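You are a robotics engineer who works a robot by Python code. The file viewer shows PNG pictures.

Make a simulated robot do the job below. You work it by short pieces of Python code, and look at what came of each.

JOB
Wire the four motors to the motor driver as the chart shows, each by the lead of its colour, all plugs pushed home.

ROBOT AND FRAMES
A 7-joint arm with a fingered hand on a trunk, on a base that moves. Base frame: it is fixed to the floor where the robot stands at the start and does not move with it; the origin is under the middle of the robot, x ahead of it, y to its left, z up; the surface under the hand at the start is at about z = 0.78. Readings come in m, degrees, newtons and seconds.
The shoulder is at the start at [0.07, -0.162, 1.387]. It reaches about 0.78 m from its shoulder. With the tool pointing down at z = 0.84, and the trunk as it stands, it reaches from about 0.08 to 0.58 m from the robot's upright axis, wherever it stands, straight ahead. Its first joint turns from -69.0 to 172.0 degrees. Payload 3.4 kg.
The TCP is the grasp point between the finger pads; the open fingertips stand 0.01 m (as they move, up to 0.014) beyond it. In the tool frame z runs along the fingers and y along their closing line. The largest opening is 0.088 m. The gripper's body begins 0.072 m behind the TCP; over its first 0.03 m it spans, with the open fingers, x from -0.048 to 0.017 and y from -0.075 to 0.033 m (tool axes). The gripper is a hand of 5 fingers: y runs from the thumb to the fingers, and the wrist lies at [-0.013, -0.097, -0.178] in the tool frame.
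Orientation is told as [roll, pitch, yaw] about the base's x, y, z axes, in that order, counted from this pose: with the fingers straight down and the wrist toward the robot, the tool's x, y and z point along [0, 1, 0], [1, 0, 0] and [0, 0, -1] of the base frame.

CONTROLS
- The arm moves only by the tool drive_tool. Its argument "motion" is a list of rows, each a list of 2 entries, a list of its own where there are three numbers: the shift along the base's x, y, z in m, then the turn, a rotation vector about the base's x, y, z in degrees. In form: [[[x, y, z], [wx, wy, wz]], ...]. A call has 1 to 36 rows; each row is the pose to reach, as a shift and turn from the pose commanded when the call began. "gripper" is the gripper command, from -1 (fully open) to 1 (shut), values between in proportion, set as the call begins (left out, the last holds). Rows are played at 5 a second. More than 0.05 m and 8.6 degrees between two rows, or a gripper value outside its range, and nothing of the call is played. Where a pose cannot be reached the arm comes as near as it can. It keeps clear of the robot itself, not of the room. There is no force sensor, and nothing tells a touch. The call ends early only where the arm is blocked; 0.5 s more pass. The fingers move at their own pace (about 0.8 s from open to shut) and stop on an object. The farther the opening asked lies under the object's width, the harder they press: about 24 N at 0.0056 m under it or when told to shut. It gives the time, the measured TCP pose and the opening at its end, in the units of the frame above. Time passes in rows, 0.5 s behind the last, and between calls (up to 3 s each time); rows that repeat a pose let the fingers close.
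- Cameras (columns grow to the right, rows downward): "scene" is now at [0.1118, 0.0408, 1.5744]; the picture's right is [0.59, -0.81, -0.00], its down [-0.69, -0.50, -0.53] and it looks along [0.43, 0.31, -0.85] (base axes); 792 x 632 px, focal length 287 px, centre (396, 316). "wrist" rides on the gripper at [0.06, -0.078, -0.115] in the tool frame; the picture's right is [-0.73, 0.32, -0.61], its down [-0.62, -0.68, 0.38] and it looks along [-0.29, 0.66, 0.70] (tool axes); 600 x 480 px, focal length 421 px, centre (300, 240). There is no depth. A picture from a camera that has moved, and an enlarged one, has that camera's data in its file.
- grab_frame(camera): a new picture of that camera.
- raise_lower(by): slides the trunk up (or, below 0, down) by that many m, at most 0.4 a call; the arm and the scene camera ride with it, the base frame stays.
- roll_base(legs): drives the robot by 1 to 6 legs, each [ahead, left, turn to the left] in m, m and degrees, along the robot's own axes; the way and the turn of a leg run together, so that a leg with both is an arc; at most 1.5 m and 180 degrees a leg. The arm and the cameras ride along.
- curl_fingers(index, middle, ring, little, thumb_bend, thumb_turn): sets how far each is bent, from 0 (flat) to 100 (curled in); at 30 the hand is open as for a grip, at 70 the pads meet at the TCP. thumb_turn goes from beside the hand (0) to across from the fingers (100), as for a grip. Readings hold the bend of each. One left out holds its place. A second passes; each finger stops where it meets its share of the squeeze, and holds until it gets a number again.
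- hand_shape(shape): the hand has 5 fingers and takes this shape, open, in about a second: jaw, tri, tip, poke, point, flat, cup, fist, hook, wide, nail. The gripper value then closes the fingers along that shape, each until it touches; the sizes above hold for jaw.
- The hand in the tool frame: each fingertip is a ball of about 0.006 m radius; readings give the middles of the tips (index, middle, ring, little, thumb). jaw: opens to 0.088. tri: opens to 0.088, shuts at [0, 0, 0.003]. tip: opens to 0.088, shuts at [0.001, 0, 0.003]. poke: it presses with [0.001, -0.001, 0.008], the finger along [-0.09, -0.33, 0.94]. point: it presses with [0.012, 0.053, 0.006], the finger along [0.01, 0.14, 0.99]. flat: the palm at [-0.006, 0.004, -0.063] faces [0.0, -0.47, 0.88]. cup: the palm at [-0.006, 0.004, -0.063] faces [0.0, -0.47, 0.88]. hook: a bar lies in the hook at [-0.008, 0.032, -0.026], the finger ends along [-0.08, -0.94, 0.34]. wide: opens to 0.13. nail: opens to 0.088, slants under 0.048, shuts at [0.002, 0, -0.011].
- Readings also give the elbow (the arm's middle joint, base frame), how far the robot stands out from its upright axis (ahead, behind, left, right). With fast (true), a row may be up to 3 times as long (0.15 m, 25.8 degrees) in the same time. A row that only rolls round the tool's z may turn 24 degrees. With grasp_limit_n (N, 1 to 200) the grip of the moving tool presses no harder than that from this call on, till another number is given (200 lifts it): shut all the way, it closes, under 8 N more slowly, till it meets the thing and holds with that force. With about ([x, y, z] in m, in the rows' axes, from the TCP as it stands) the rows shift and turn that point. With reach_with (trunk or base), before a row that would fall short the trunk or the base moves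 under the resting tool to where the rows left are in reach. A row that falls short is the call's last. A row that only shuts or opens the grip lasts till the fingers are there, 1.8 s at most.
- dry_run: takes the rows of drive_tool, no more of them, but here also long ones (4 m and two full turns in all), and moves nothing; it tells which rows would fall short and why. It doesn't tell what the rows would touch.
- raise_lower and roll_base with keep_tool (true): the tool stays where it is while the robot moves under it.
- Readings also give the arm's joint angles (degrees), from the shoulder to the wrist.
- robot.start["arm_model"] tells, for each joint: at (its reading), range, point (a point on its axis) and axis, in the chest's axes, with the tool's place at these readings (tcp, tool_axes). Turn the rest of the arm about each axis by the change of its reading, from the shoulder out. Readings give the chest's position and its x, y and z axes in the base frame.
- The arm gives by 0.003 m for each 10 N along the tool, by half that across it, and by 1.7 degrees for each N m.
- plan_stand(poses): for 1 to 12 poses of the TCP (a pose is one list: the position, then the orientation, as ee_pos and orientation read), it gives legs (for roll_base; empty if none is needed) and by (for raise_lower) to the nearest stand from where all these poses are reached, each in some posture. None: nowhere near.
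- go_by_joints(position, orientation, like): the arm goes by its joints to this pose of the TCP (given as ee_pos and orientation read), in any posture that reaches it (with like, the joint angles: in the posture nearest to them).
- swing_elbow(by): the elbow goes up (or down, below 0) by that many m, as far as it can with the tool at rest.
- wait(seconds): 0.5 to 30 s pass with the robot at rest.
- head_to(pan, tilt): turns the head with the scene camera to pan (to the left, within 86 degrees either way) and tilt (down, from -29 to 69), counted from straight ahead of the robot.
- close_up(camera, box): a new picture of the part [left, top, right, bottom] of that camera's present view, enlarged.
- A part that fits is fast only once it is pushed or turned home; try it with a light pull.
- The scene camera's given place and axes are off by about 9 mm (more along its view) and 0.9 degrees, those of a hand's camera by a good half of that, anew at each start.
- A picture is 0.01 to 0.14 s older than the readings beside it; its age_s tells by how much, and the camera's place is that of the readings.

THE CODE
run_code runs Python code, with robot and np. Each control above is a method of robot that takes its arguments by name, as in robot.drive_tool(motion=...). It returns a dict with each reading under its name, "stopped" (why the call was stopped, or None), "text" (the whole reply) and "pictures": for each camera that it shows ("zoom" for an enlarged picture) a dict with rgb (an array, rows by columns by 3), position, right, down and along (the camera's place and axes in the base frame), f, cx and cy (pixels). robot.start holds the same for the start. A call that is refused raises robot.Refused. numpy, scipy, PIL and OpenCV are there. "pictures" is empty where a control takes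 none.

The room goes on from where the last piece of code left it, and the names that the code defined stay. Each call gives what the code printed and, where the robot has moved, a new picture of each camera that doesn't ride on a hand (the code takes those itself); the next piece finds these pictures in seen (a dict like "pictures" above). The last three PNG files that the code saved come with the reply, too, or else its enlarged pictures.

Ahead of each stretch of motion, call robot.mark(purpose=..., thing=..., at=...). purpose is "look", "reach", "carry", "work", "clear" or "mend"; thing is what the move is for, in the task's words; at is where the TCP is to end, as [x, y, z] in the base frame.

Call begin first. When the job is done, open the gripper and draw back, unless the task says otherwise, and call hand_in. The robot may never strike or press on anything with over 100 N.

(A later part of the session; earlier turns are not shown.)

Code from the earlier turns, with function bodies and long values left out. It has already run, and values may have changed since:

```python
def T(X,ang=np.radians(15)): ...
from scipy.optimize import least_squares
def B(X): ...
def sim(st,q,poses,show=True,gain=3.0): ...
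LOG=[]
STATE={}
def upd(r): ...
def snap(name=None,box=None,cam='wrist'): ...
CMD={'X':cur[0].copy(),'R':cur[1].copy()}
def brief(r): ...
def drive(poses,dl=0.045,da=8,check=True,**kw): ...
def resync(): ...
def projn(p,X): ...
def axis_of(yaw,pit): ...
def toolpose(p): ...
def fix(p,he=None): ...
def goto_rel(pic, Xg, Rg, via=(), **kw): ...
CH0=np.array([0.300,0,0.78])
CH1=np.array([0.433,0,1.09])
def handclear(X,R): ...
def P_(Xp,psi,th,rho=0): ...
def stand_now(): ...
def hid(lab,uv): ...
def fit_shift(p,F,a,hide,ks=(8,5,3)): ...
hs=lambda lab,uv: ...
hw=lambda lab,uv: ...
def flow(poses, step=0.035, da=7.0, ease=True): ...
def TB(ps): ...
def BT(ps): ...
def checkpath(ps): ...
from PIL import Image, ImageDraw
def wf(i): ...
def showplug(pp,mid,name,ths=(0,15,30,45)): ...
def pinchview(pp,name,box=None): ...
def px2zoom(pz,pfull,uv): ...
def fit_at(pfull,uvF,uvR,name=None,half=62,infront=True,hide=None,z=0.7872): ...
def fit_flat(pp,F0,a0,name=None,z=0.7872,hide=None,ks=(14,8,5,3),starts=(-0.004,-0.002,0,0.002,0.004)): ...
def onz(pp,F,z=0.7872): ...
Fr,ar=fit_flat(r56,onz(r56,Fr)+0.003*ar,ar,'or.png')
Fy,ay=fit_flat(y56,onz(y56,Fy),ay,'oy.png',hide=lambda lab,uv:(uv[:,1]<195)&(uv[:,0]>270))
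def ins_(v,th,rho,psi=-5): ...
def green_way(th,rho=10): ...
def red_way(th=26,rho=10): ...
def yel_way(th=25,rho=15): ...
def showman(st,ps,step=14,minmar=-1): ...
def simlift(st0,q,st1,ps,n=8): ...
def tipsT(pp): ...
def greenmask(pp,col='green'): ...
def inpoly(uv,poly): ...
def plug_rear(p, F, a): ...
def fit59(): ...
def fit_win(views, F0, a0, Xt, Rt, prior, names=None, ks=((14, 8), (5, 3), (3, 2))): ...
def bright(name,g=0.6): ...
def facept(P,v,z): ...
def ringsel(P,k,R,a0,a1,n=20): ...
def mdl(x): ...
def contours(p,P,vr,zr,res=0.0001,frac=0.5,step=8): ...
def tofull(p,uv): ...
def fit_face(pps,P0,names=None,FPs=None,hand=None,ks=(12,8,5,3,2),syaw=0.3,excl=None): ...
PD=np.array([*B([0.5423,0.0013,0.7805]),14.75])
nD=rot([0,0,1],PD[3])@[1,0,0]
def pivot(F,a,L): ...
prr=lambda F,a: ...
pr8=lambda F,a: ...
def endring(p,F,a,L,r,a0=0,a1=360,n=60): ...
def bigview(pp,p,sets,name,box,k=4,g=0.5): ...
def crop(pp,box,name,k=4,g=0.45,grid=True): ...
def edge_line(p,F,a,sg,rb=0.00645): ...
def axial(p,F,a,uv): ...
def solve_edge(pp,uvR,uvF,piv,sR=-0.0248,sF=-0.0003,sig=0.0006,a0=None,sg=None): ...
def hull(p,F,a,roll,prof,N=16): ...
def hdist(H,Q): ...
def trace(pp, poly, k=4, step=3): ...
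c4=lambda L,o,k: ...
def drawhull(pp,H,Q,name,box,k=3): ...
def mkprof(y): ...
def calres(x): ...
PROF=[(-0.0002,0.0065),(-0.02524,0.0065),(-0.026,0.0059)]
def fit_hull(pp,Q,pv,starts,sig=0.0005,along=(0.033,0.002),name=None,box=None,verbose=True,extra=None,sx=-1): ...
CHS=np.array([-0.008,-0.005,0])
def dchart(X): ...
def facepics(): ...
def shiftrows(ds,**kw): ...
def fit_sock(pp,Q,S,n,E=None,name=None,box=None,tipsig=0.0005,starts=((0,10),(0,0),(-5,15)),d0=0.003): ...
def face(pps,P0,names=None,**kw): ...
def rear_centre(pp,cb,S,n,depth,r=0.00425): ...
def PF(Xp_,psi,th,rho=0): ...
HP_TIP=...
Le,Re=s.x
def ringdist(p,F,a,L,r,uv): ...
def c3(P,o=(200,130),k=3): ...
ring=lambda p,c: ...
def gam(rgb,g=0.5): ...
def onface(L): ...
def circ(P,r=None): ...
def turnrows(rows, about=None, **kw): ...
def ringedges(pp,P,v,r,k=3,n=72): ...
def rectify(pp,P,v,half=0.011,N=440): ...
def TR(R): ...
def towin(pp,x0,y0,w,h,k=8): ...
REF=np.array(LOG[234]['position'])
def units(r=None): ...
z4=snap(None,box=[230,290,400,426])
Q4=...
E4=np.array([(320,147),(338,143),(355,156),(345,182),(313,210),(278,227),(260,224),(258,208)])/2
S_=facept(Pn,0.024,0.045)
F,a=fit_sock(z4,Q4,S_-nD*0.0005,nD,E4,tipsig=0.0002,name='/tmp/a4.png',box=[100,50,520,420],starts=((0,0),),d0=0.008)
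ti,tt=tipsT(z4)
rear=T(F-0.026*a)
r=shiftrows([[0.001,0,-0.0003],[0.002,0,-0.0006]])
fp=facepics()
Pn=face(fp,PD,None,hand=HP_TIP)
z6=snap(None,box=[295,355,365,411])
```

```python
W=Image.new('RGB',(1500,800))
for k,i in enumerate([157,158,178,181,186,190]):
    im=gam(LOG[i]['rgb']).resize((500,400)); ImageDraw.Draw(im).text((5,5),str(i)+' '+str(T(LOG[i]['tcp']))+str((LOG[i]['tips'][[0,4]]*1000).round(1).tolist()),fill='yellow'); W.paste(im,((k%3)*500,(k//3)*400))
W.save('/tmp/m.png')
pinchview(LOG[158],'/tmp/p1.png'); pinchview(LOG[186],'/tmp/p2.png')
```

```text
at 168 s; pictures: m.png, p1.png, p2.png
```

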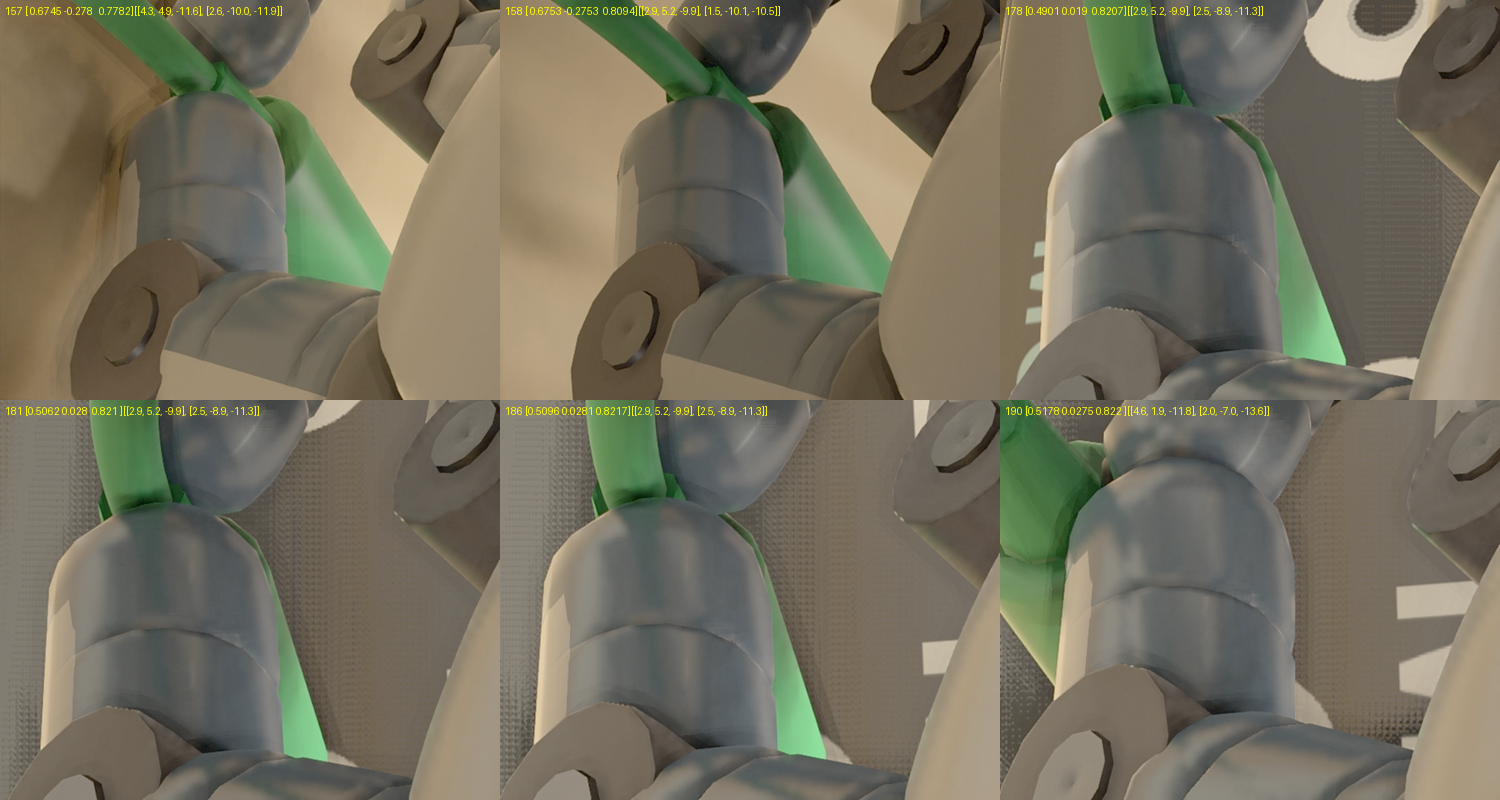

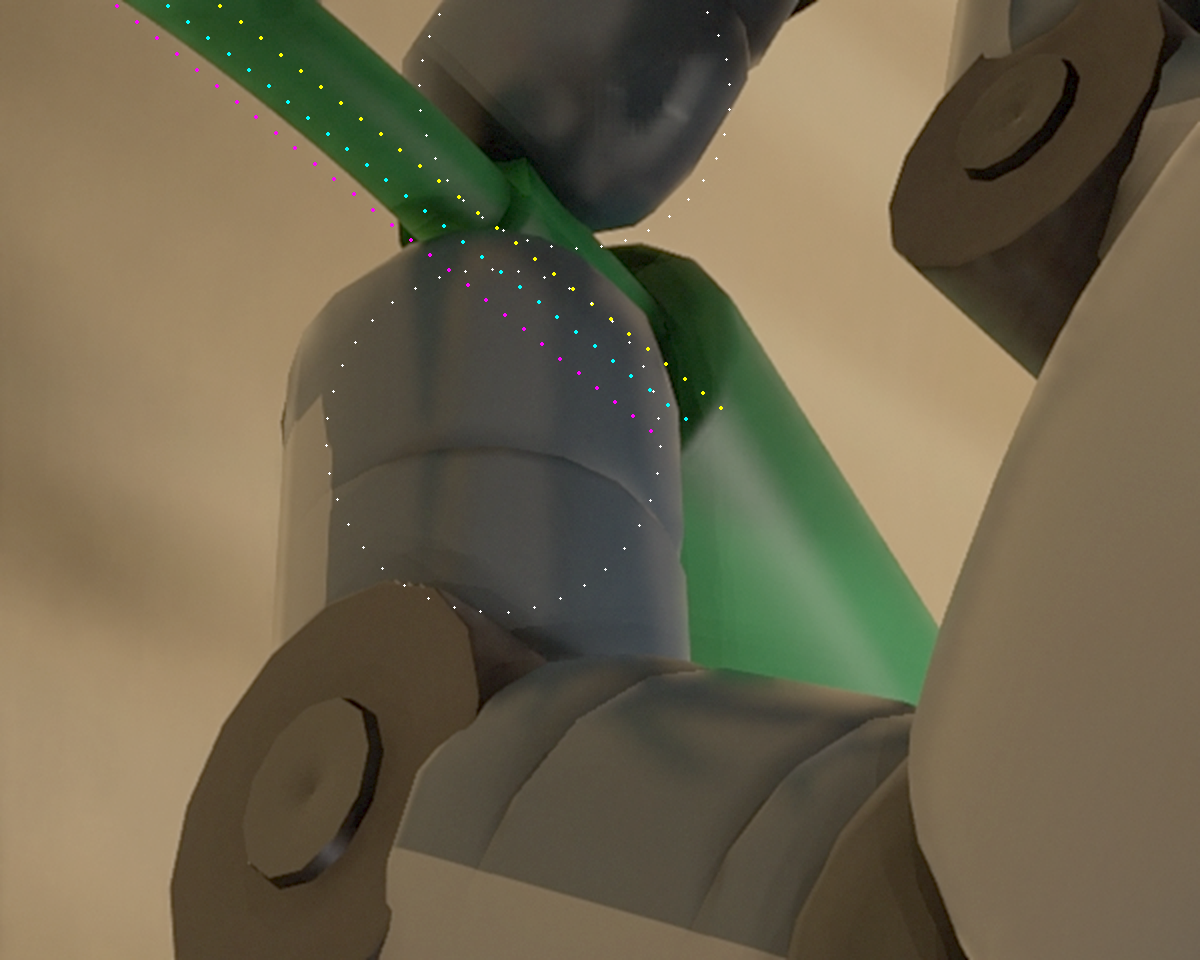

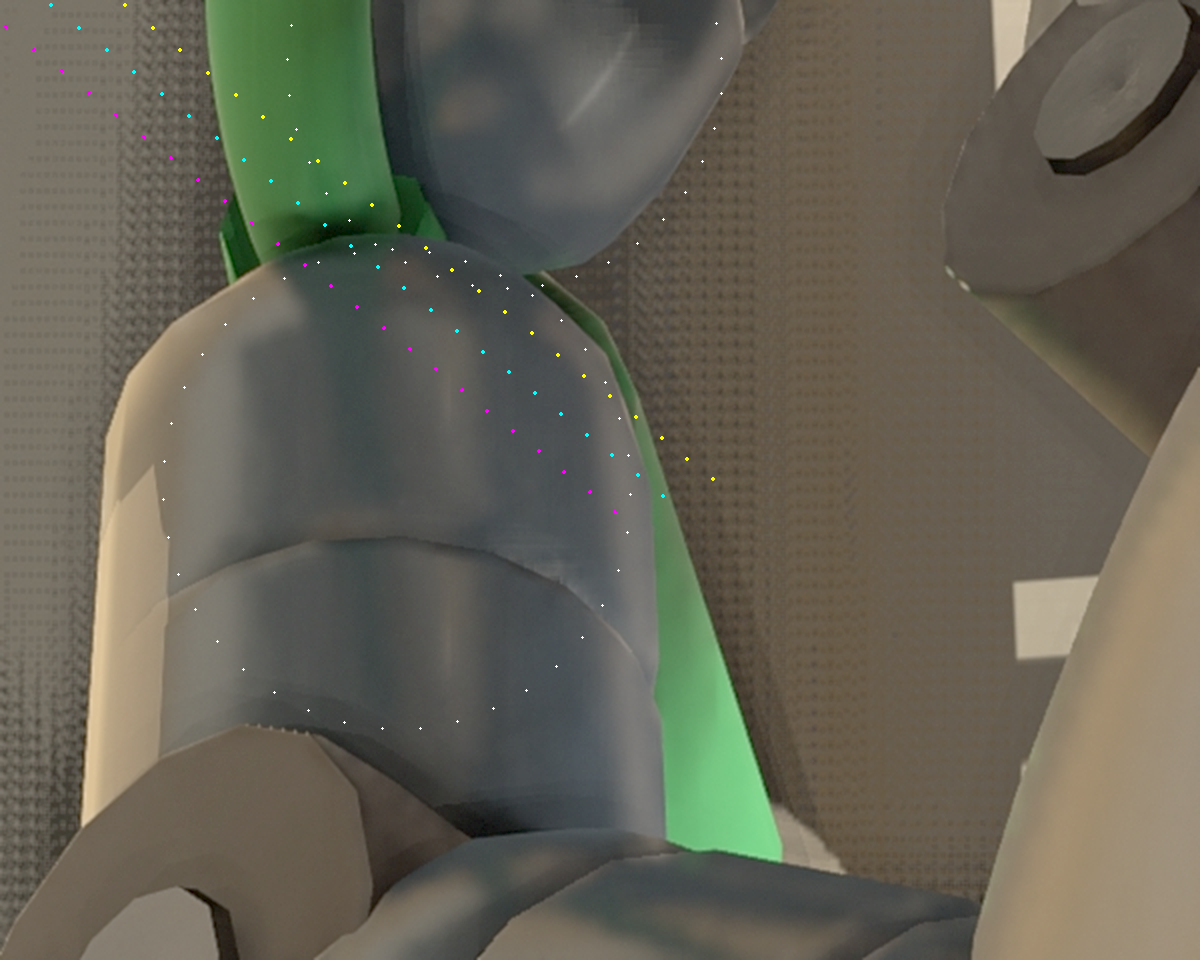

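```python
print(T(Fy),T(ay),T(Fr),T(ar),stand_now())
st0=stand_now(); q0=STATE['joint angles']
Xy=T(Fy-0.0305*ay); Xy[2]=0.7865
def seqY(th,rho_i=10,thi=20,psi0=-92):
    return [P_(Xy+[0,0,0.05],psi0,th),P_(Xy,psi0,th),P_(Xy+[-0.005,0,0.05],psi0,th),P_([0.70,-0.2,0.92],-65,th,3),P_([0.58,-0.03,0.95],-28,th,6),P_([0.495,0.07,0.92],0,th,rho_i),P_([0.49,0.075,0.826],0,thi,rho_i),P_([0.503,0.073,0.826],0,thi,rho_i),PF([0.513,0.073,0.828],0,14,rho_i)]
ret=[PF([0.497,0.024,0.83],0,20,10),PF([0.495,0.01,0.90],-5,18,10),P_([0.60,-0.12,0.94],-40,14,5)]
for ch in (1.306,1.26,1.22,1.18,1.14):
    st=(*st0[:3],ch); print('chest',ch)
    q,w=sim(st0,q0,ret,show=False,gain=0); q=simlift(st0,q,st,ret[-1])
    q,w=sim(st,q,seqY(12),show=True,gain=0)
for p_ in seqY(12): print(handclear(*p_))
```

```text
[ 0.8101 -0.3275  0.7872] [-0.036  -0.9994  0.    ] [ 0.7075 -0.1702  0.7872] [-0.0068 -1.      0.    ] (np.float64(0.04250869338817077), np.float64(-0.2199983204172943), 49.7, 1.3057)
chest 1.306
lift -> [ 22.  75. -56. 110.  14. -47.  60.] mar 34 err 0.0
   [ 0.8121 -0.3008  0.8262] [ 40.  54. -76.  30.  51. -28.  57.] mar 28 clear 0.084 err 0.034 elbow [ 0.48 -0.32  1.16]
   [ 0.8121 -0.3008  0.7762] [  60.   49. -147.   34.   72.   -7.  114.] mar 0 clear 0.064 err 0.1417 elbow [ 0.49 -0.28  1.18]
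   [ 0.8071 -0.3008  0.8262] [  45.   44. -115.    5.  117.  -22.   24.] mar 3 clear 0.071 err 0.1121 elbow [ 0.46 -0.27  1.13]
   [ 0.703  -0.2027  0.9098] [ 170.   93.   47.    2.  164.  -81. -122.] mar 0 clear 0.03 err 1.7713 elbow [ 0.43 -0.49  1.27]
   [ 0.5842 -0.0299  0.9399] [ 170.  147.  113.    2.  158.  -81. -172.] mar 0 clear -0.031 err 1.0541 elbow [ 0.3  -0.39  1.04]
   [0.4987 0.0728 0.9101] [ 170.  147.  109.    2.  152.  -81. -172.] mar 0 clear -0.03 err 0.8801 elbow [ 0.3  -0.39  1.04]
   [0.4951 0.0777 0.8167] [ 170.  147.  112.    2.  153.  -81. -172.] mar 0 clear -0.029 err 0.8729 elbow [ 0.3  -0.39  1.04]
   [0.5081 0.0757 0.8167] [ 170.  147.  112.    2.  152.  -81. -172.] mar 0 clear -0.029 err 0.8574 elbow [ 0.3  -0.39  1.04]
   [0.5131 0.0735 0.8309] [ 170.  147.  111.    2.  151.  -81. -172.] mar 0 clear -0.028 err 0.8611 elbow [ 0.3  -0.39  1.04]
chest 1.26
lift -> [ 26.  80. -54. 116.  22. -50.  57.] mar 28 err 0.0
   [ 0.8121 -0.3008  0.8262] [ 42.  52. -52.  24.  47. -35.  36.] mar 22 clear 0.078 err 0.0 elbow [ 0.48 -0.3   1.12]
   [ 0.8121 -0.3008  0.7762] [ 45.  44. -75.   7.  66. -22.  35.] mar 5 clear 0.07 err 0.0296 elbow [ 0.47 -0.26  1.09]
   [ 0.8071 -0.3008  0.8262] [ 75.  15. -36.   2. 110. -27. -74.] mar 0 clear 0.073 err 0.808 elbow [ 0.45 -0.08  1.2 ]
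   [ 0.703  -0.2027  0.9098] [ -61.   92.  143.    2.  130.  -81. -116.] mar 0 clear 0.059 err 1.52 elbow [ 0.45 -0.46  1.29]
   [ 0.5842 -0.0299  0.9399] [-66. 147.  51.   2.  24.  81. 172.] mar 0 clear 0.096 err 1.476 elbow [ 0.49 -0.17  1.35]
   [0.4987 0.0728 0.9101] [-66. 147.  60.   2.  29.  81. 171.] mar 0 clear 0.097 err 0.9318 elbow [ 0.49 -0.17  1.36]
   [0.4951 0.0777 0.8167] [-66. 147.  63.   2.  29.  81. 171.] mar 0 clear 0.097 err 1.0615 elbow [ 0.48 -0.17  1.36]
   [0.5081 0.0757 0.8167] [-66. 147.  63.   2.  28.  81. 168.] mar 0 clear 0.098 err 1.0466 elbow [ 0.48 -0.17  1.36]
   [0.5131 0.0735 0.8309] [-66. 147.  64.   2.  28.  81. 167.] mar 0 clear 0.098 err 1.0123 elbow [ 0.48 -0.17  1.36]
chest 1.22
lift -> [ 29.  83. -52. 120.  29. -53.  54.] mar 24 err 0.0
   [ 0.8121 -0.3008  0.8262] [ 39.  61. -51.  42.  44. -44.  44.] mar 28 clear 0.078 err 0.0 elbow [ 0.48 -0.35  1.1 ]
   [ 0.8121 -0.3008  0.7762] [ 46.  47. -50.  12.  49. -30.  27.] mar 10 clear 0.069 err 0.0013 elbow [ 0.48 -0.27  1.08]
   [ 0.8071 -0.3008  0.8262] [ 38.  63. -52.  46.  44. -45.  46.] mar 33 clear 0.081 err 0.0 elbow [ 0.48 -0.35  1.1 ]
   [ 0.703  -0.2027  0.9098] [ 29.  83. -52.  99.  36. -51.  59.] mar 30 clear 0.101 err 0.0 elbow [ 0.47 -0.43  1.18]
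   [ 0.5842 -0.0299  0.9399] [ 39.  70. -52. 115.  36. -56.  37.] mar 25 clear 0.075 err 0.0 elbow [ 0.48 -0.38  1.13]
   [0.4987 0.0728 0.9101] [ 43.  55. -60. 110.  41. -44.  15.] mar 27 clear 0.006 err 0.0 elbow [ 0.49 -0.31  1.09]
   [0.4951 0.0777 0.8167] [ 31.  46. -60. 100.  16. -38.  21.] mar 36 clear 0.007 err 0.0 elbow [ 0.45 -0.3   1.03]
   [0.5081 0.0757 0.8167] [ 33.  47. -61.  98.  18. -36.  19.] mar 45 clear 0.025 err 0.0 elbow [ 0.46 -0.3   1.04]
   [0.5131 0.0735 0.8309] [ 38.  51. -64.  97.  32. -33.  15.] mar 47 clear 0.039 err 0.0 elbow [ 0.47 -0.3   1.06]
chest 1.18
lift -> [ 33.  86. -50. 124.  36. -56.  50.] mar 20 err 0.0
   [ 0.8121 -0.3008  0.8262] [ 39.  67. -50.  52.  45. -50.  45.] mar 24 clear 0.078 err 0.0 elbow [ 0.49 -0.37  1.08]
   [ 0.8121 -0.3008  0.7762] [ 39.  59. -51.  39.  44. -42.  42.] mar 34 clear 0.07 err 0.0 elbow [ 0.48 -0.34  1.06]
   [ 0.8071 -0.3008  0.8262] [ 38.  68. -50.  55.  44. -51.  47.] mar 30 clear 0.081 err 0.0 elbow [ 0.48 -0.38  1.09]
   [ 0.703  -0.2027  0.9098] [ 32.  87. -49. 102.  42. -55.  55.] mar 26 clear 0.101 err 0.0 elbow [ 0.47 -0.44  1.16]
   [ 0.5842 -0.0299  0.9399] [ 42.  71. -48. 118.  42. -61.  34.] mar 20 clear 0.075 err 0.0 elbow [ 0.49 -0.38  1.1 ]
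   [0.4987 0.0728 0.9101] [ 45.  56. -55. 114.  46. -51.  13.] mar 22 clear 0.006 err 0.0 elbow [ 0.49 -0.32  1.06]
   [0.4951 0.0777 0.8167] [ 33.  49. -57. 107.  21. -44.  18.] mar 31 clear 0.007 err 0.0 elbow [ 0.46 -0.31  1.  ]
   [0.5081 0.0757 0.8167] [ 34.  50. -58. 105.  23. -42.  17.] mar 39 clear 0.025 err 0.0 elbow [ 0.46 -0.31  1.01]
   [0.5131 0.0735 0.8309] [ 39.  53. -60. 103.  37. -39.  12.] mar 41 clear 0.039 err 0.0 elbow [ 0.48 -0.31  1.03]
chest 1.14
lift -> [ 37.  88. -46. 125.  44. -60.  46.] mar 19 err 0.0
   [ 0.8121 -0.3008  0.8262] [ 40.  71. -48.  58.  46. -56.  45.] mar 22 clear 0.078 err 0.0 elbow [ 0.49 -0.38  1.06]
   [ 0.8121 -0.3008  0.7762] [ 39.  66. -49.  50.  44. -49.  45.] mar 28 clear 0.069 err 0.0 elbow [ 0.49 -0.36  1.04]
   [ 0.8071 -0.3008  0.8262] [ 39.  72. -48.  61.  46. -56.  46.] mar 25 clear 0.081 err 0.0 elbow [ 0.48 -0.39  1.06]
   [ 0.703  -0.2027  0.9098] [ 35.  89. -47. 105.  47. -59.  51.] mar 22 clear 0.101 err 0.0 elbow [ 0.46 -0.45  1.13]
   [ 0.5842 -0.0299  0.9399] [ 45.  71. -45. 120.  48. -67.  31.] mar 14 clear 0.075 err 0.0 elbow [ 0.49 -0.38  1.07]
   [0.4987 0.0728 0.9101] [ 48.  56. -51. 117.  50. -57.  12.] mar 16 clear 0.006 err 0.0 elbow [ 0.49 -0.31  1.03]
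   [0.4951 0.0777 0.8167] [ 36.  51. -55. 112.  26. -50.  16.] mar 26 clear 0.007 err 0.0 elbow [ 0.47 -0.31  0.98]
   [0.5081 0.0757 0.8167] [ 36.  52. -55. 110.  28. -48.  15.] mar 33 clear 0.025 err 0.0 elbow [ 0.47 -0.31  0.98]
   [0.5131 0.0735 0.8309] [ 40.  54. -56. 108.  41. -45.  10.] mar 36 clear 0.039 err 0.0 elbow [ 0.48 -0.31  1.  ]
{'cam': 115, 'bar': 128, 'little': 33, 'palm': 20, 'fing': 18}
{'cam': 85, 'bar': 94, 'little': 23, 'palm': 20, 'fing': 5}
{'cam': 120, 'bar': 133, 'little': 38, 'palm': 25, 'fing': 23}
{'cam': 126, 'bar': 128, 'little': 128, 'palm': 92, 'fing': 79}
{'cam': 52, 'bar': 74, 'little': 99, 'palm': 78, 'fing': 80}
{'cam': -2, 'bar': 17, 'little': 71, 'palm': 14, 'fing': 45}
{'cam': 14, 'bar': 41, 'little': 23, 'palm': 11, 'fing': 19}
{'cam': 26, 'bar': 53, 'little': 10, 'palm': 19, 'fing': 28}
{'cam': 32, 'bar': 58, 'little': 10, 'palm': 32, 'fing': 29}
at 168 s; pictures: none, as the robot has not moved
```

```python
print(CH0,CH1,CHS)
st=(*st0[:3],1.2)
qn=np.array([33,47,-61,98,18,-36,19.])
def ac(ps,st=st,q=qn):
    q,w=sim(st,q,[ps],show=False,gain=0); q2,w=sim(st,q,[ps],show=False,gain=0); return round(w[1]*1000),round(w[0])
for X_ in ([0.52,0.075,0.885],[0.495,0.075,0.86],[0.492,0.075,0.826],[0.503,0.073,0.826]):
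    print(X_)
    for th in (12,20):
        for rho in (10,20,28):
            ps=P_(X_,0,th,rho); print('   th',th,'rho',rho,handclear(*ps),ac(ps))
```

```text
[0.3  0.   0.78] [0.433 0.    1.09 ] [-0.008 -0.005  0.   ]
[0.52, 0.075, 0.885]
   th 12 rho 10 {'cam': 26, 'bar': 53, 'little': 44, 'palm': 50, 'fing': 31} (35, 41)
   th 12 rho 20 {'cam': 38, 'bar': 61, 'little': 43, 'palm': 52, 'fing': 26} (54, 41)
   th 12 rho 28 {'cam': 46, 'bar': 69, 'little': 41, 'palm': 46, 'fing': 23} (65, 42)
   th 20 rho 10 {'cam': 18, 'bar': 45, 'little': 47, 'palm': 33, 'fing': 32} (17, 37)
   th 20 rho 20 {'cam': 29, 'bar': 53, 'little': 46, 'palm': 44, 'fing': 27} (37, 37)
   th 20 rho 28 {'cam': 38, 'bar': 60, 'little': 44, 'palm': 48, 'fing': 24} (52, 38)
[0.495, 0.075, 0.86]
   th 12 rho 10 {'cam': 13, 'bar': 40, 'little': 32, 'palm': 27, 'fing': 31} (23, 40)
   th 12 rho 20 {'cam': 27, 'bar': 48, 'little': 32, 'palm': 25, 'fing': 31} (43, 39)
   th 12 rho 28 {'cam': 33, 'bar': 57, 'little': 32, 'palm': 24, 'fing': 31} (55, 41)
   th 20 rho 10 {'cam': 5, 'bar': 32, 'little': 36, 'palm': 20, 'fing': 30} (6, 36)
   th 20 rho 20 {'cam': 18, 'bar': 40, 'little': 36, 'palm': 18, 'fing': 30} (28, 36)
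   th 20 rho 28 {'cam': 26, 'bar': 47, 'little': 36, 'palm': 17, 'fing': 30} (40, 38)
[0.492, 0.075, 0.826]
   th 12 rho 10 {'cam': 24, 'bar': 51, 'little': 17, 'palm': 17, 'fing': 21} (33, 44)
   th 12 rho 20 {'cam': 36, 'bar': 59, 'little': 17, 'palm': 13, 'fing': 21} (45, 45)
   th 12 rho 28 {'cam': 43, 'bar': 67, 'little': 17, 'palm': 12, 'fing': 20} (35, 46)
   th 20 rho 10 {'cam': 16, 'bar': 43, 'little': 21, 'palm': 12, 'fing': 20} (15, 41)
   th 20 rho 20 {'cam': 26, 'bar': 50, 'little': 21, 'palm': 7, 'fing': 20} (36, 41)
   th 20 rho 28 {'cam': 36, 'bar': 57, 'little': 21, 'palm': 5, 'fing': 19} (48, 43)
[0.503, 0.073, 0.826]
   th 12 rho 10 {'cam': 34, 'bar': 61, 'little': 6, 'palm': 25, 'fing': 29} (43, 46)
   th 12 rho 20 {'cam': 46, 'bar': 69, 'little': 6, 'palm': 23, 'fing': 29} (38, 46)
   th 12 rho 28 {'cam': 53, 'bar': 77, 'little': 6, 'palm': 23, 'fing': 28} (27, 48)
   th 20 rho 10 {'cam': 26, 'bar': 53, 'little': 10, 'palm': 19, 'fing': 28} (25, 42)
   th 20 rho 20 {'cam': 36, 'bar': 61, 'little': 11, 'palm': 16, 'fing': 28} (45, 43)
   th 20 rho 28 {'cam': 45, 'bar': 68, 'little': 10, 'palm': 16, 'fing': 28} (39, 45)
at 168 s; pictures: none, as the robot has not moved
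```

```python
robot.mark(purpose='clear',thing='green lead\'s plug in M2',at=[float(x) for x in CMD['X']+B([-0.02,0,0.003])])
r=shiftrows([[-0.006,0,0.001],[-0.014,0,0.002],[-0.02,0,0.003]])
print(units(r))
z7=snap(None,box=[230,290,400,426]); gam(z7['rgb']).save('/tmp/z7.png')
ps=TB([PF([0.502,0.018,0.875],-3,17,10),PF([0.55,-0.06,0.935],-25,14,7),PF([0.70,-0.21,0.955],-68,12,2),P_(Xy+[0,0,0.17],-92,12)])
path=flow(ps); checkpath(path)
```

```text
t 169.4 stopped None tcp(T) [0.5042 0.0238 0.8333] ori [-20.6, -9.6, 107.3] w 0.0001 q [28.2, 49.9, -68.9, 92.2, 0.3, -23.8, 35.3]
   elbow(T) [ 0.4517 -0.3291  1.1196] base [0.0983, -0.2014, 64.7] chest z 1.3059 bend [71.0, 98.0, 100.0, 100.0, 70.0, 100.0]
[ 0.1 -0.1  0. ]
19 rows; end q [ 40.  67. -53.  51.  45. -49.  46.] margin 28 armclear 0.035 err 0.0000 {'cam': 35, 'bar': 54, 'little': 30, 'palm': 20, 'fing': 18}
at 170 s; pictures: scene, z7.png
```

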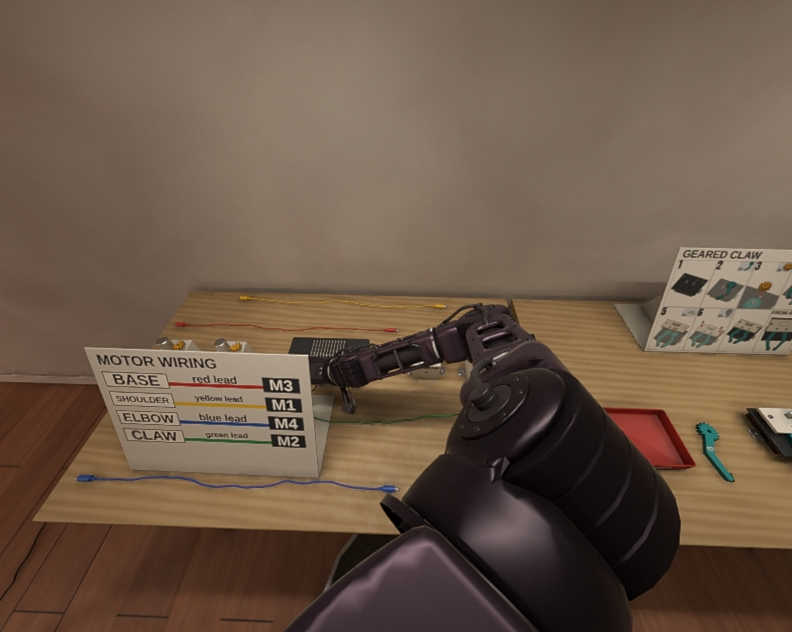

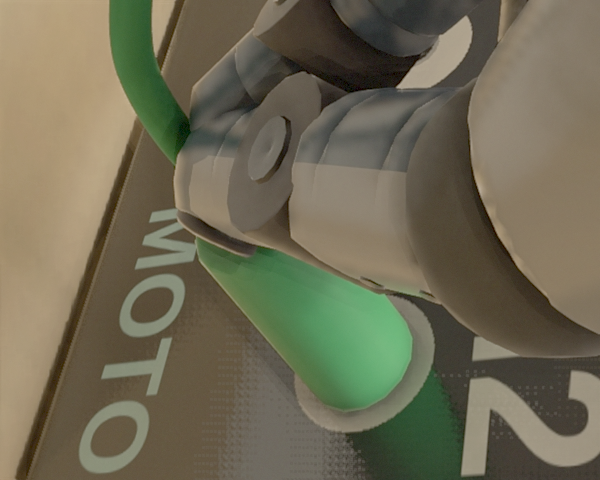

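```python
robot.mark(purpose='reach',thing='yellow lead\'s right plug',at=[float(x) for x in TB([P_(Xy,-92,12)])[0][0]])
r=drive(path,dl=0.049,da=8.5,gripper=0.3)
r=upd(robot.hand_shape(shape='nail')); brief(r)
y0=snap('/tmp/y0.png')
print(projn(fix(y0),np.array([Fy])))
```

```text
t 173.9 stopped None tcp(T) [ 0.8133 -0.3035  0.9459] ori [-12.1, 0.2, 12.9] w 0.0304 q [41.0, 68.4, -54.7, 53.9, 45.7, -50.3, 48.2]
   elbow(T) [ 0.4895 -0.3766  1.211 ] base [0.0981, -0.2015, 64.7] chest z 1.303 bend [56.0, 93.0, 95.0, 96.0, 57.0, 100.0]
t 174.8 stopped None tcp(T) [ 0.8132 -0.3032  0.9458] ori [-12.2, 0.1, 13.0] w 0.0831 q [40.9, 68.4, -54.7, 54.1, 45.4, -50.2, 48.4]
   elbow(T) [ 0.4894 -0.3743  1.2092] base [0.0981, -0.2015, 64.7] chest z 1.303 bend [31.0, 93.0, 95.0, 96.0, 32.0, 100.0]
[[130.5417 383.7872]]
at 175 s; pictures: scene, y0.png
```

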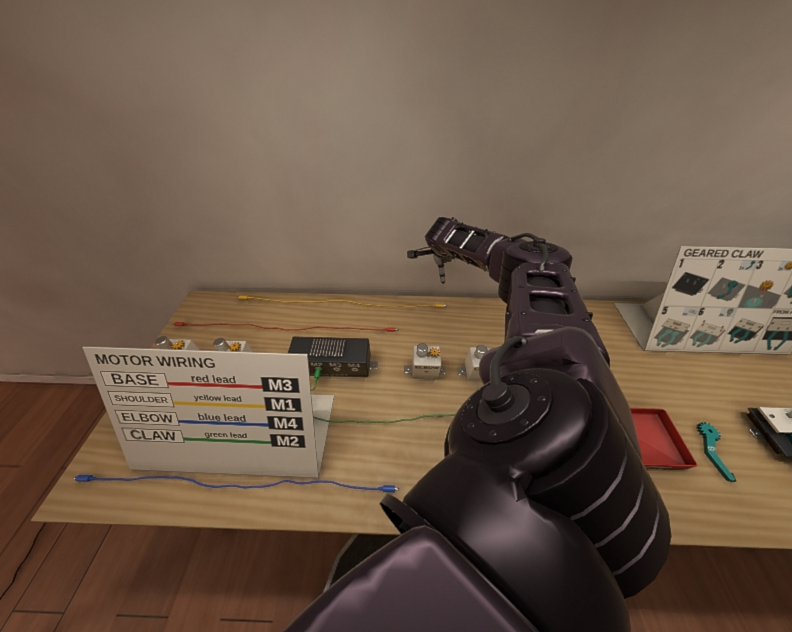

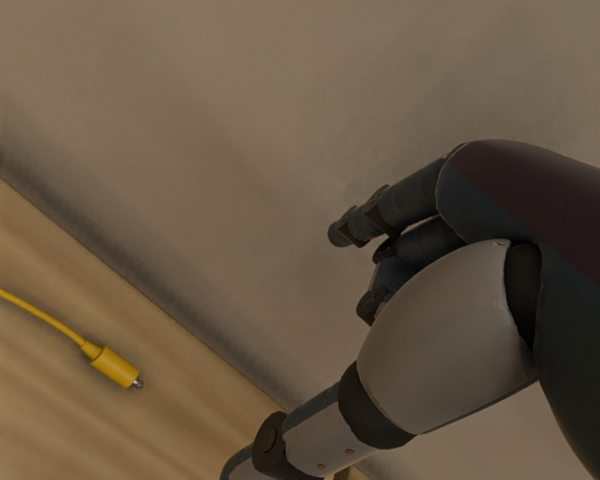

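```python
y1=snap(None,box=[50,320,180,424]); Fy,ay=fit_flat(y1,Fy,ay,'/tmp/y1.png')
psi=np.degrees(np.arctan2(ay[1],ay[0]))-15
Xy=T(Fy-0.0305*ay); Xy[2]=0.7865; print(Xy,psi)
(Xg,Rg),=TB([P_(Xy+[0,0,0.145],psi,12)])
X0=CMD['X'].copy()
r=drive([(X0+(Xg-X0)*s,Rg) for s in (0.25,0.7,1)],gripper=0.4545)
r=upd(robot.raise_lower(by=-0.112)); brief(r); resync()
y2=snap('/tmp/y2.png'); uv=projn(fix(y2),np.array([Fy-0.013*ay]))[0]; print(uv)
```

```text
F(T) [ 0.8104 -0.3263  0.7872] psi -97.0 med 1.38 score 2.19
[ 0.8141 -0.2961  0.7865] -97.04689528557068
t 176.6 stopped None tcp(T) [ 0.8143 -0.302   0.9205] ori [-12.1, -0.3, 7.9] w 0.0237 q [41.6, 63.2, -54.7, 46.7, 42.1, -49.9, 52.1]
   elbow(T) [ 0.4891 -0.3523  1.1939] base [0.0981, -0.2015, 64.7] chest z 1.303 bend [71.0, 93.0, 95.0, 96.0, 50.0, 100.0]
t 178.6 stopped None tcp(T) [ 0.8133 -0.3017  0.8094] ori [-12.2, -0.1, 8.0] w 0.0243 q [41.5, 62.4, -54.2, 45.4, 41.9, -49.5, 51.4]
   elbow(T) [ 0.49   -0.349   1.0828] base [0.0981, -0.2015, 64.7] chest z 1.1951 bend [70.0, 93.0, 95.0, 96.0, 50.0, 100.0]
[282.3185 352.6787]
at 179 s; pictures: scene, y1.png, y2.png
```

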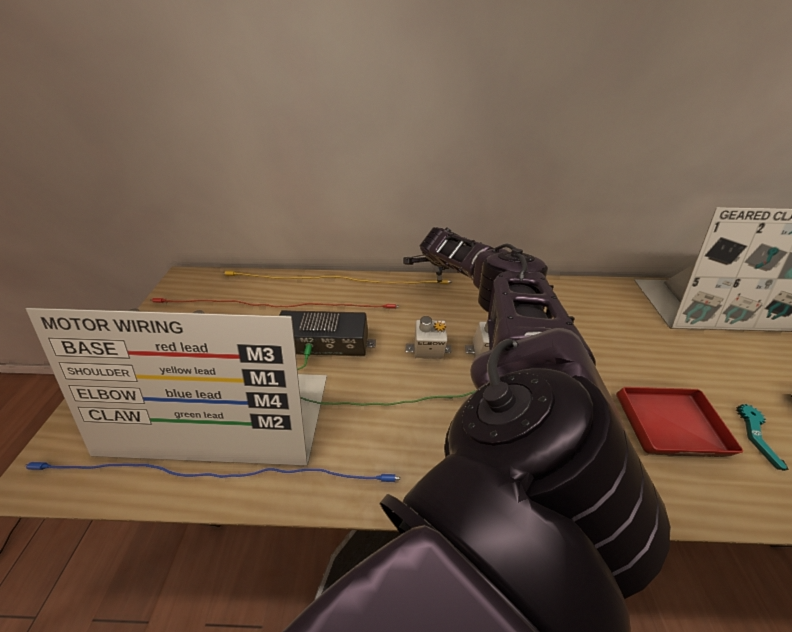

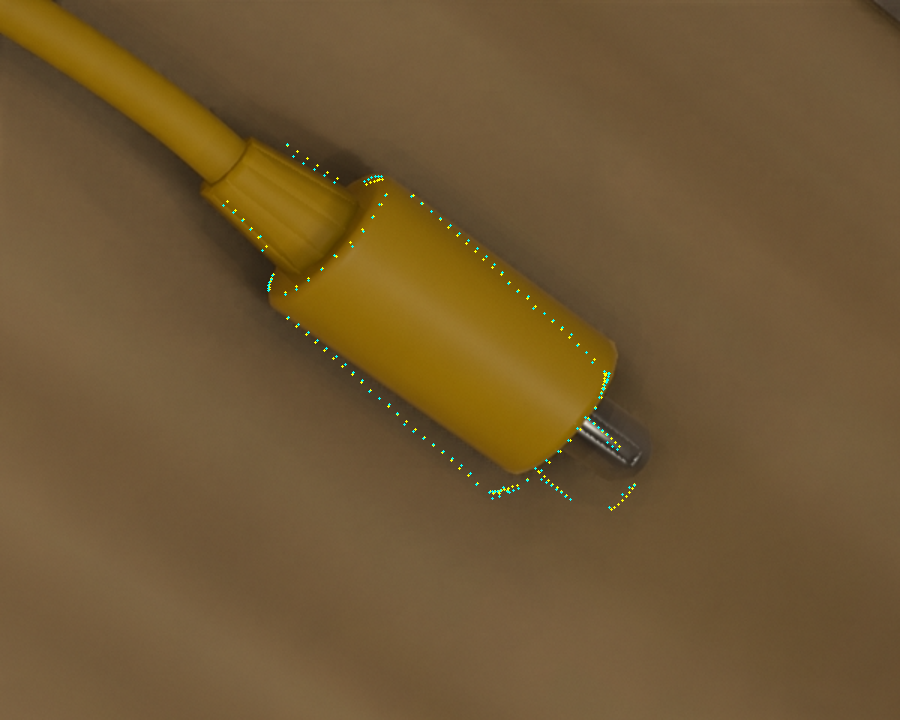

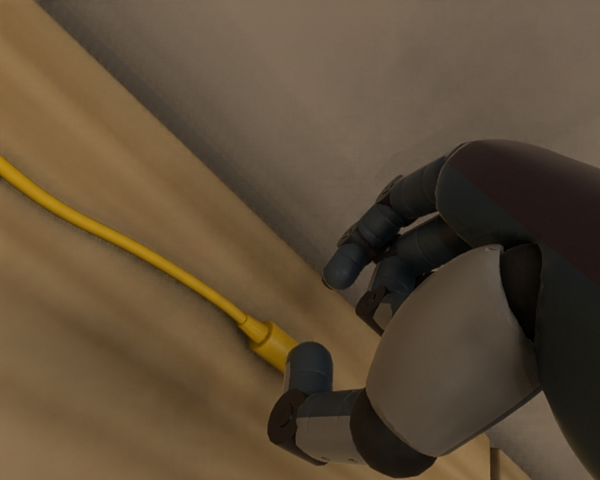

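```python
def fit_lying(items,F0,a0,name=None,box=None,zsig=0.0004,psig=2.5):
    # items: (picture, outline points, boot-end points or None); the plug's rear rim rests on the table
    ps=[fix(it[0]) for it in items]; out=[]
    def mk(x): a=axis_of(x[3],x[4]); return x[:3]+0.026*a,a
    def res(x):
        F,a=mk(x); o=[]
        for p,(pp,Q,E) in zip(ps,items):
            e=hdist(hull(p,F,a,x[5],PROF),Q); o.append(np.sign(e)*np.sqrt(np.log1p((e/0.6)**2))*0.6*np.sqrt(100/len(e)))
            if E is not None: o.append(ringdist(p,F,a,Le,Re,E)*0.2)
        return np.r_[np.concatenate(o),(x[2]-0.7865)/zsig,(np.degrees(abs(x[4]))-3)/psig]
    sg=np.sign(axis_of(0,0.1)[2])
    for r1 in np.radians([0,7.5,15]):
        s=least_squares(res,[*(F0-0.026*a0)[:2],0.7865,np.arctan2(a0[1],a0[0]),sg*0.05,r1],x_scale=[1e-3]*3+[0.02,0.02,0.05]); out.append((s.cost,s.x))
    out.sort(key=lambda o:o[0]); x=out[0][1]; F,a=mk(x)
    print('cost %.1f'%out[0][0],'F',T(F),'rear',T(x[:3]),'psi %.1f pitch %.1f'%(np.degrees(x[3])-15,np.degrees(np.arcsin(a[2]))))
    if name:
        pp,Q,E=items[-1]; drawhull(pp,hull(ps[-1],F,a,x[5],PROF),np.vstack([Q,projn(ps[-1],endring(ps[-1],F,a,Le,Re)[0])]),name,box or [0,0,600,480],k=2)
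    return F,a
def tr(pp,Ls,k=2,kk=3): return np.vstack([trace(pp,np.array(L)/k,k=kk) for L in Ls])
Q1=tr(y1,[[(349,186),(372,176),(392,180),(612,340),(617,358),(605,392)],[(575,437),(540,467),(515,473),(272,305),(268,290),(273,274)]],1.5)
E1=np.array([(252,138),(245,160),(225,182),(205,194),(201,186)])/1.5
Fy,ay=fit_lying([(y1,Q1,E1)],Fy,ay,'/tmp/y1.png')
y3=snap(None,box=[220,300,320,380]); gam(y3['rgb'],0.6).resize((1200,960),Image.BICUBIC).save('/tmp/y3.png')
```

```text
cost 10.2 F [ 0.8133 -0.3268  0.7849] rear [ 0.8136 -0.3008  0.7862] psi -90.8 pitch -2.8
at 179 s; pictures: y1.png, y3.png
```

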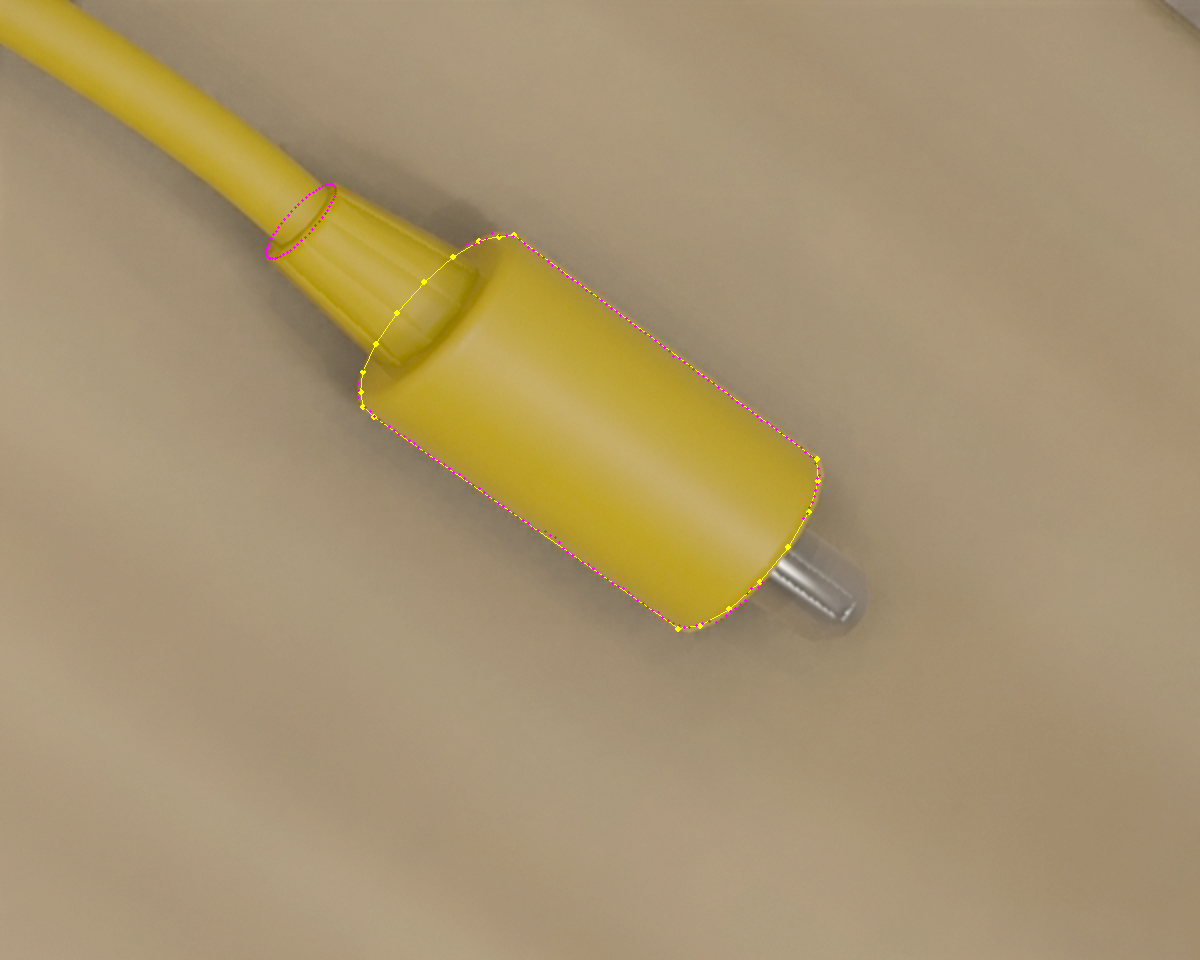

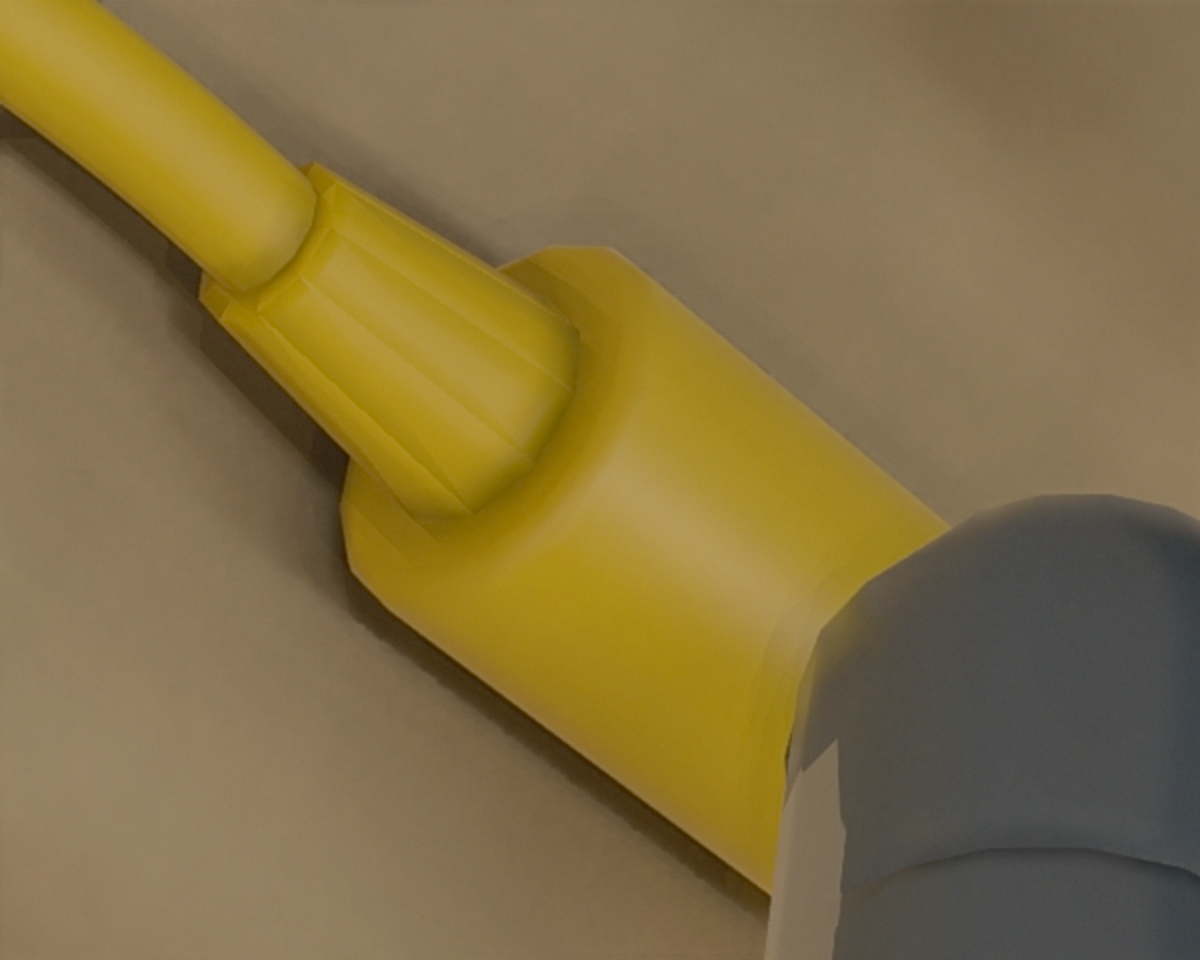

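```python
def fit_lying(items,F0,a0,name=None,box=None,zsig=0.0004,psig=2.5,z=0.7865):
    ps=[fix(it[0]) for it in items]; out=[]
    def mk(x): a=np.array([np.cos(x[3])*np.cos(x[4]),np.sin(x[3])*np.cos(x[4]),np.sin(x[4])]); return x[:3]+0.026*a,a
    def res(x):
        F,a=mk(x); o=[]
        for p,(pp,Q,E) in zip(ps,items):
            e=hdist(hull(p,F,a,x[5],PROF),Q); o.append(np.sign(e)*np.sqrt(np.log1p((e/0.6)**2))*0.6*np.sqrt(100/len(e)))
            if E is not None: o.append(ringdist(p,F,a,Le,Re,E)*0.2)
        return np.r_[np.concatenate(o),(x[2]-z)/zsig,(np.degrees(x[4])-2)/psig]
    for r1 in np.radians([0,7.5,15]):
        s=least_squares(res,[*(F0-0.026*a0)[:2],z,np.arctan2(a0[1],a0[0]),0.03,r1],x_scale=[1e-3]*3+[0.02,0.02,0.05]); out.append((s.cost,s.x))
    out.sort(key=lambda o:o[0]); x=out[0][1]; F,a=mk(x)
    print('cost %.1f'%out[0][0],'F',T(F),'rear',T(x[:3]),'psi %.1f pitch %.1f'%(np.degrees(x[3])-15,np.degrees(x[4])))
    if name:
        pp,Q,E=items[-1]; drawhull(pp,hull(ps[-1],F,a,x[5],PROF),np.vstack([Q,projn(ps[-1],endring(ps[-1],F,a,Le,Re)[0])]),name,box or [0,0,600,480],k=2)
    return F,a
Q3=tr(y3,[[(502,266),(550,247),(610,248),(940,520)],[(349,460),(341,510),(350,568),(388,608),(768,892)]])
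E3_=np.array([(303,168),(318,163),(335,180),(328,225),(300,275),(260,305),(220,315),(200,298),(203,272)])/2
for zs in (0.0004,0.003): Fy,ay=fit_lying([(y3,Q3,E3_)],Fy,ay,'/tmp/y3.png',zsig=zs)
Fy2,ay2=fit_lying([(y1,Q1,E1),(y3,Q3,E3_)],Fy,ay)
print(tipsT(y3),y3['tips'][[0,4]],T(CMD['X']),T(toolpose(y3)[0]))
```

```text
cost 10.6 F [ 0.8126 -0.3268  0.786 ] rear [ 0.813  -0.3008  0.7867] psi -90.8 pitch -1.5
cost 9.0 F [ 0.8122 -0.3262  0.7867] rear [ 0.8125 -0.3002  0.7875] psi -90.7 pitch -1.7
cost 50.0 F [ 0.8134 -0.3272  0.7844] rear [ 0.8134 -0.3012  0.786 ] psi -89.9 pitch -3.6
(array([ 0.8323, -0.3   ,  0.8194]), array([ 0.7966, -0.2961,  0.8217])) [[ 0.0016  0.018  -0.0098]
 [ 0.0006 -0.0179 -0.012 ]] [ 0.8133 -0.3017  0.8094] [ 0.814  -0.3014  0.8101]
at 179 s; pictures: y3.png
```

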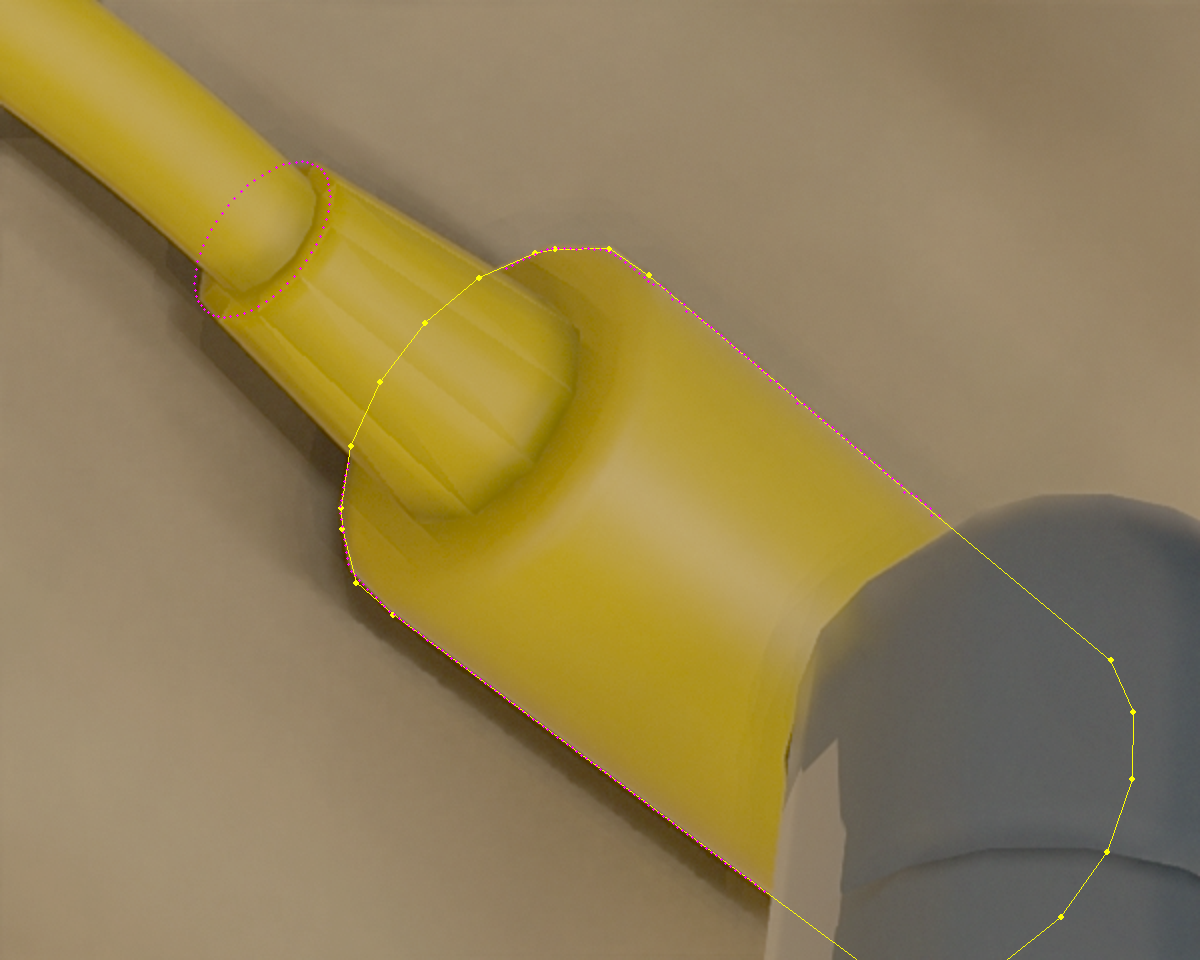

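```python
Xy=np.array([0.8128,-0.2957,0.7865])
ps=TB([P_(Xy+[0,0,dz],-90.8,12) for dz in (0.022,0.011,0.004,0)])
r=goto_rel(y3,*ps[-1],via=ps[:-1])
y4=snap(None,box=[255,255,375,351]); gam(y4['rgb'],0.6).resize((1200,960),Image.BICUBIC).save('/tmp/y4.png'); print(tipsT(y4),y4['tips'][[0,4]],T(CMD['X']),T(toolpose(y4)[0]))
```

```text
t 179.7 stopped None tcp(T) [ 0.8142 -0.2999  0.7763] ori [-12.2, 0.0, 14.1] w 0.0244 q [40.0, 58.1, -54.0, 36.8, 44.6, -39.8, 42.7]
   elbow(T) [ 0.4856 -0.3352  1.0687] base [0.0981, -0.2015, 64.7] chest z 1.1952 bend [70.0, 93.0, 95.0, 96.0, 50.0, 100.0]
(array([ 0.8328, -0.2959,  0.787 ]), array([ 0.7965, -0.2968,  0.7881])) [[ 0.0023  0.0183 -0.0113]
 [ 0.0006 -0.0179 -0.012 ]] [ 0.8131 -0.2997  0.7755] [ 0.8144 -0.3002  0.7764]
at 180 s; pictures: scene, y4.png
```

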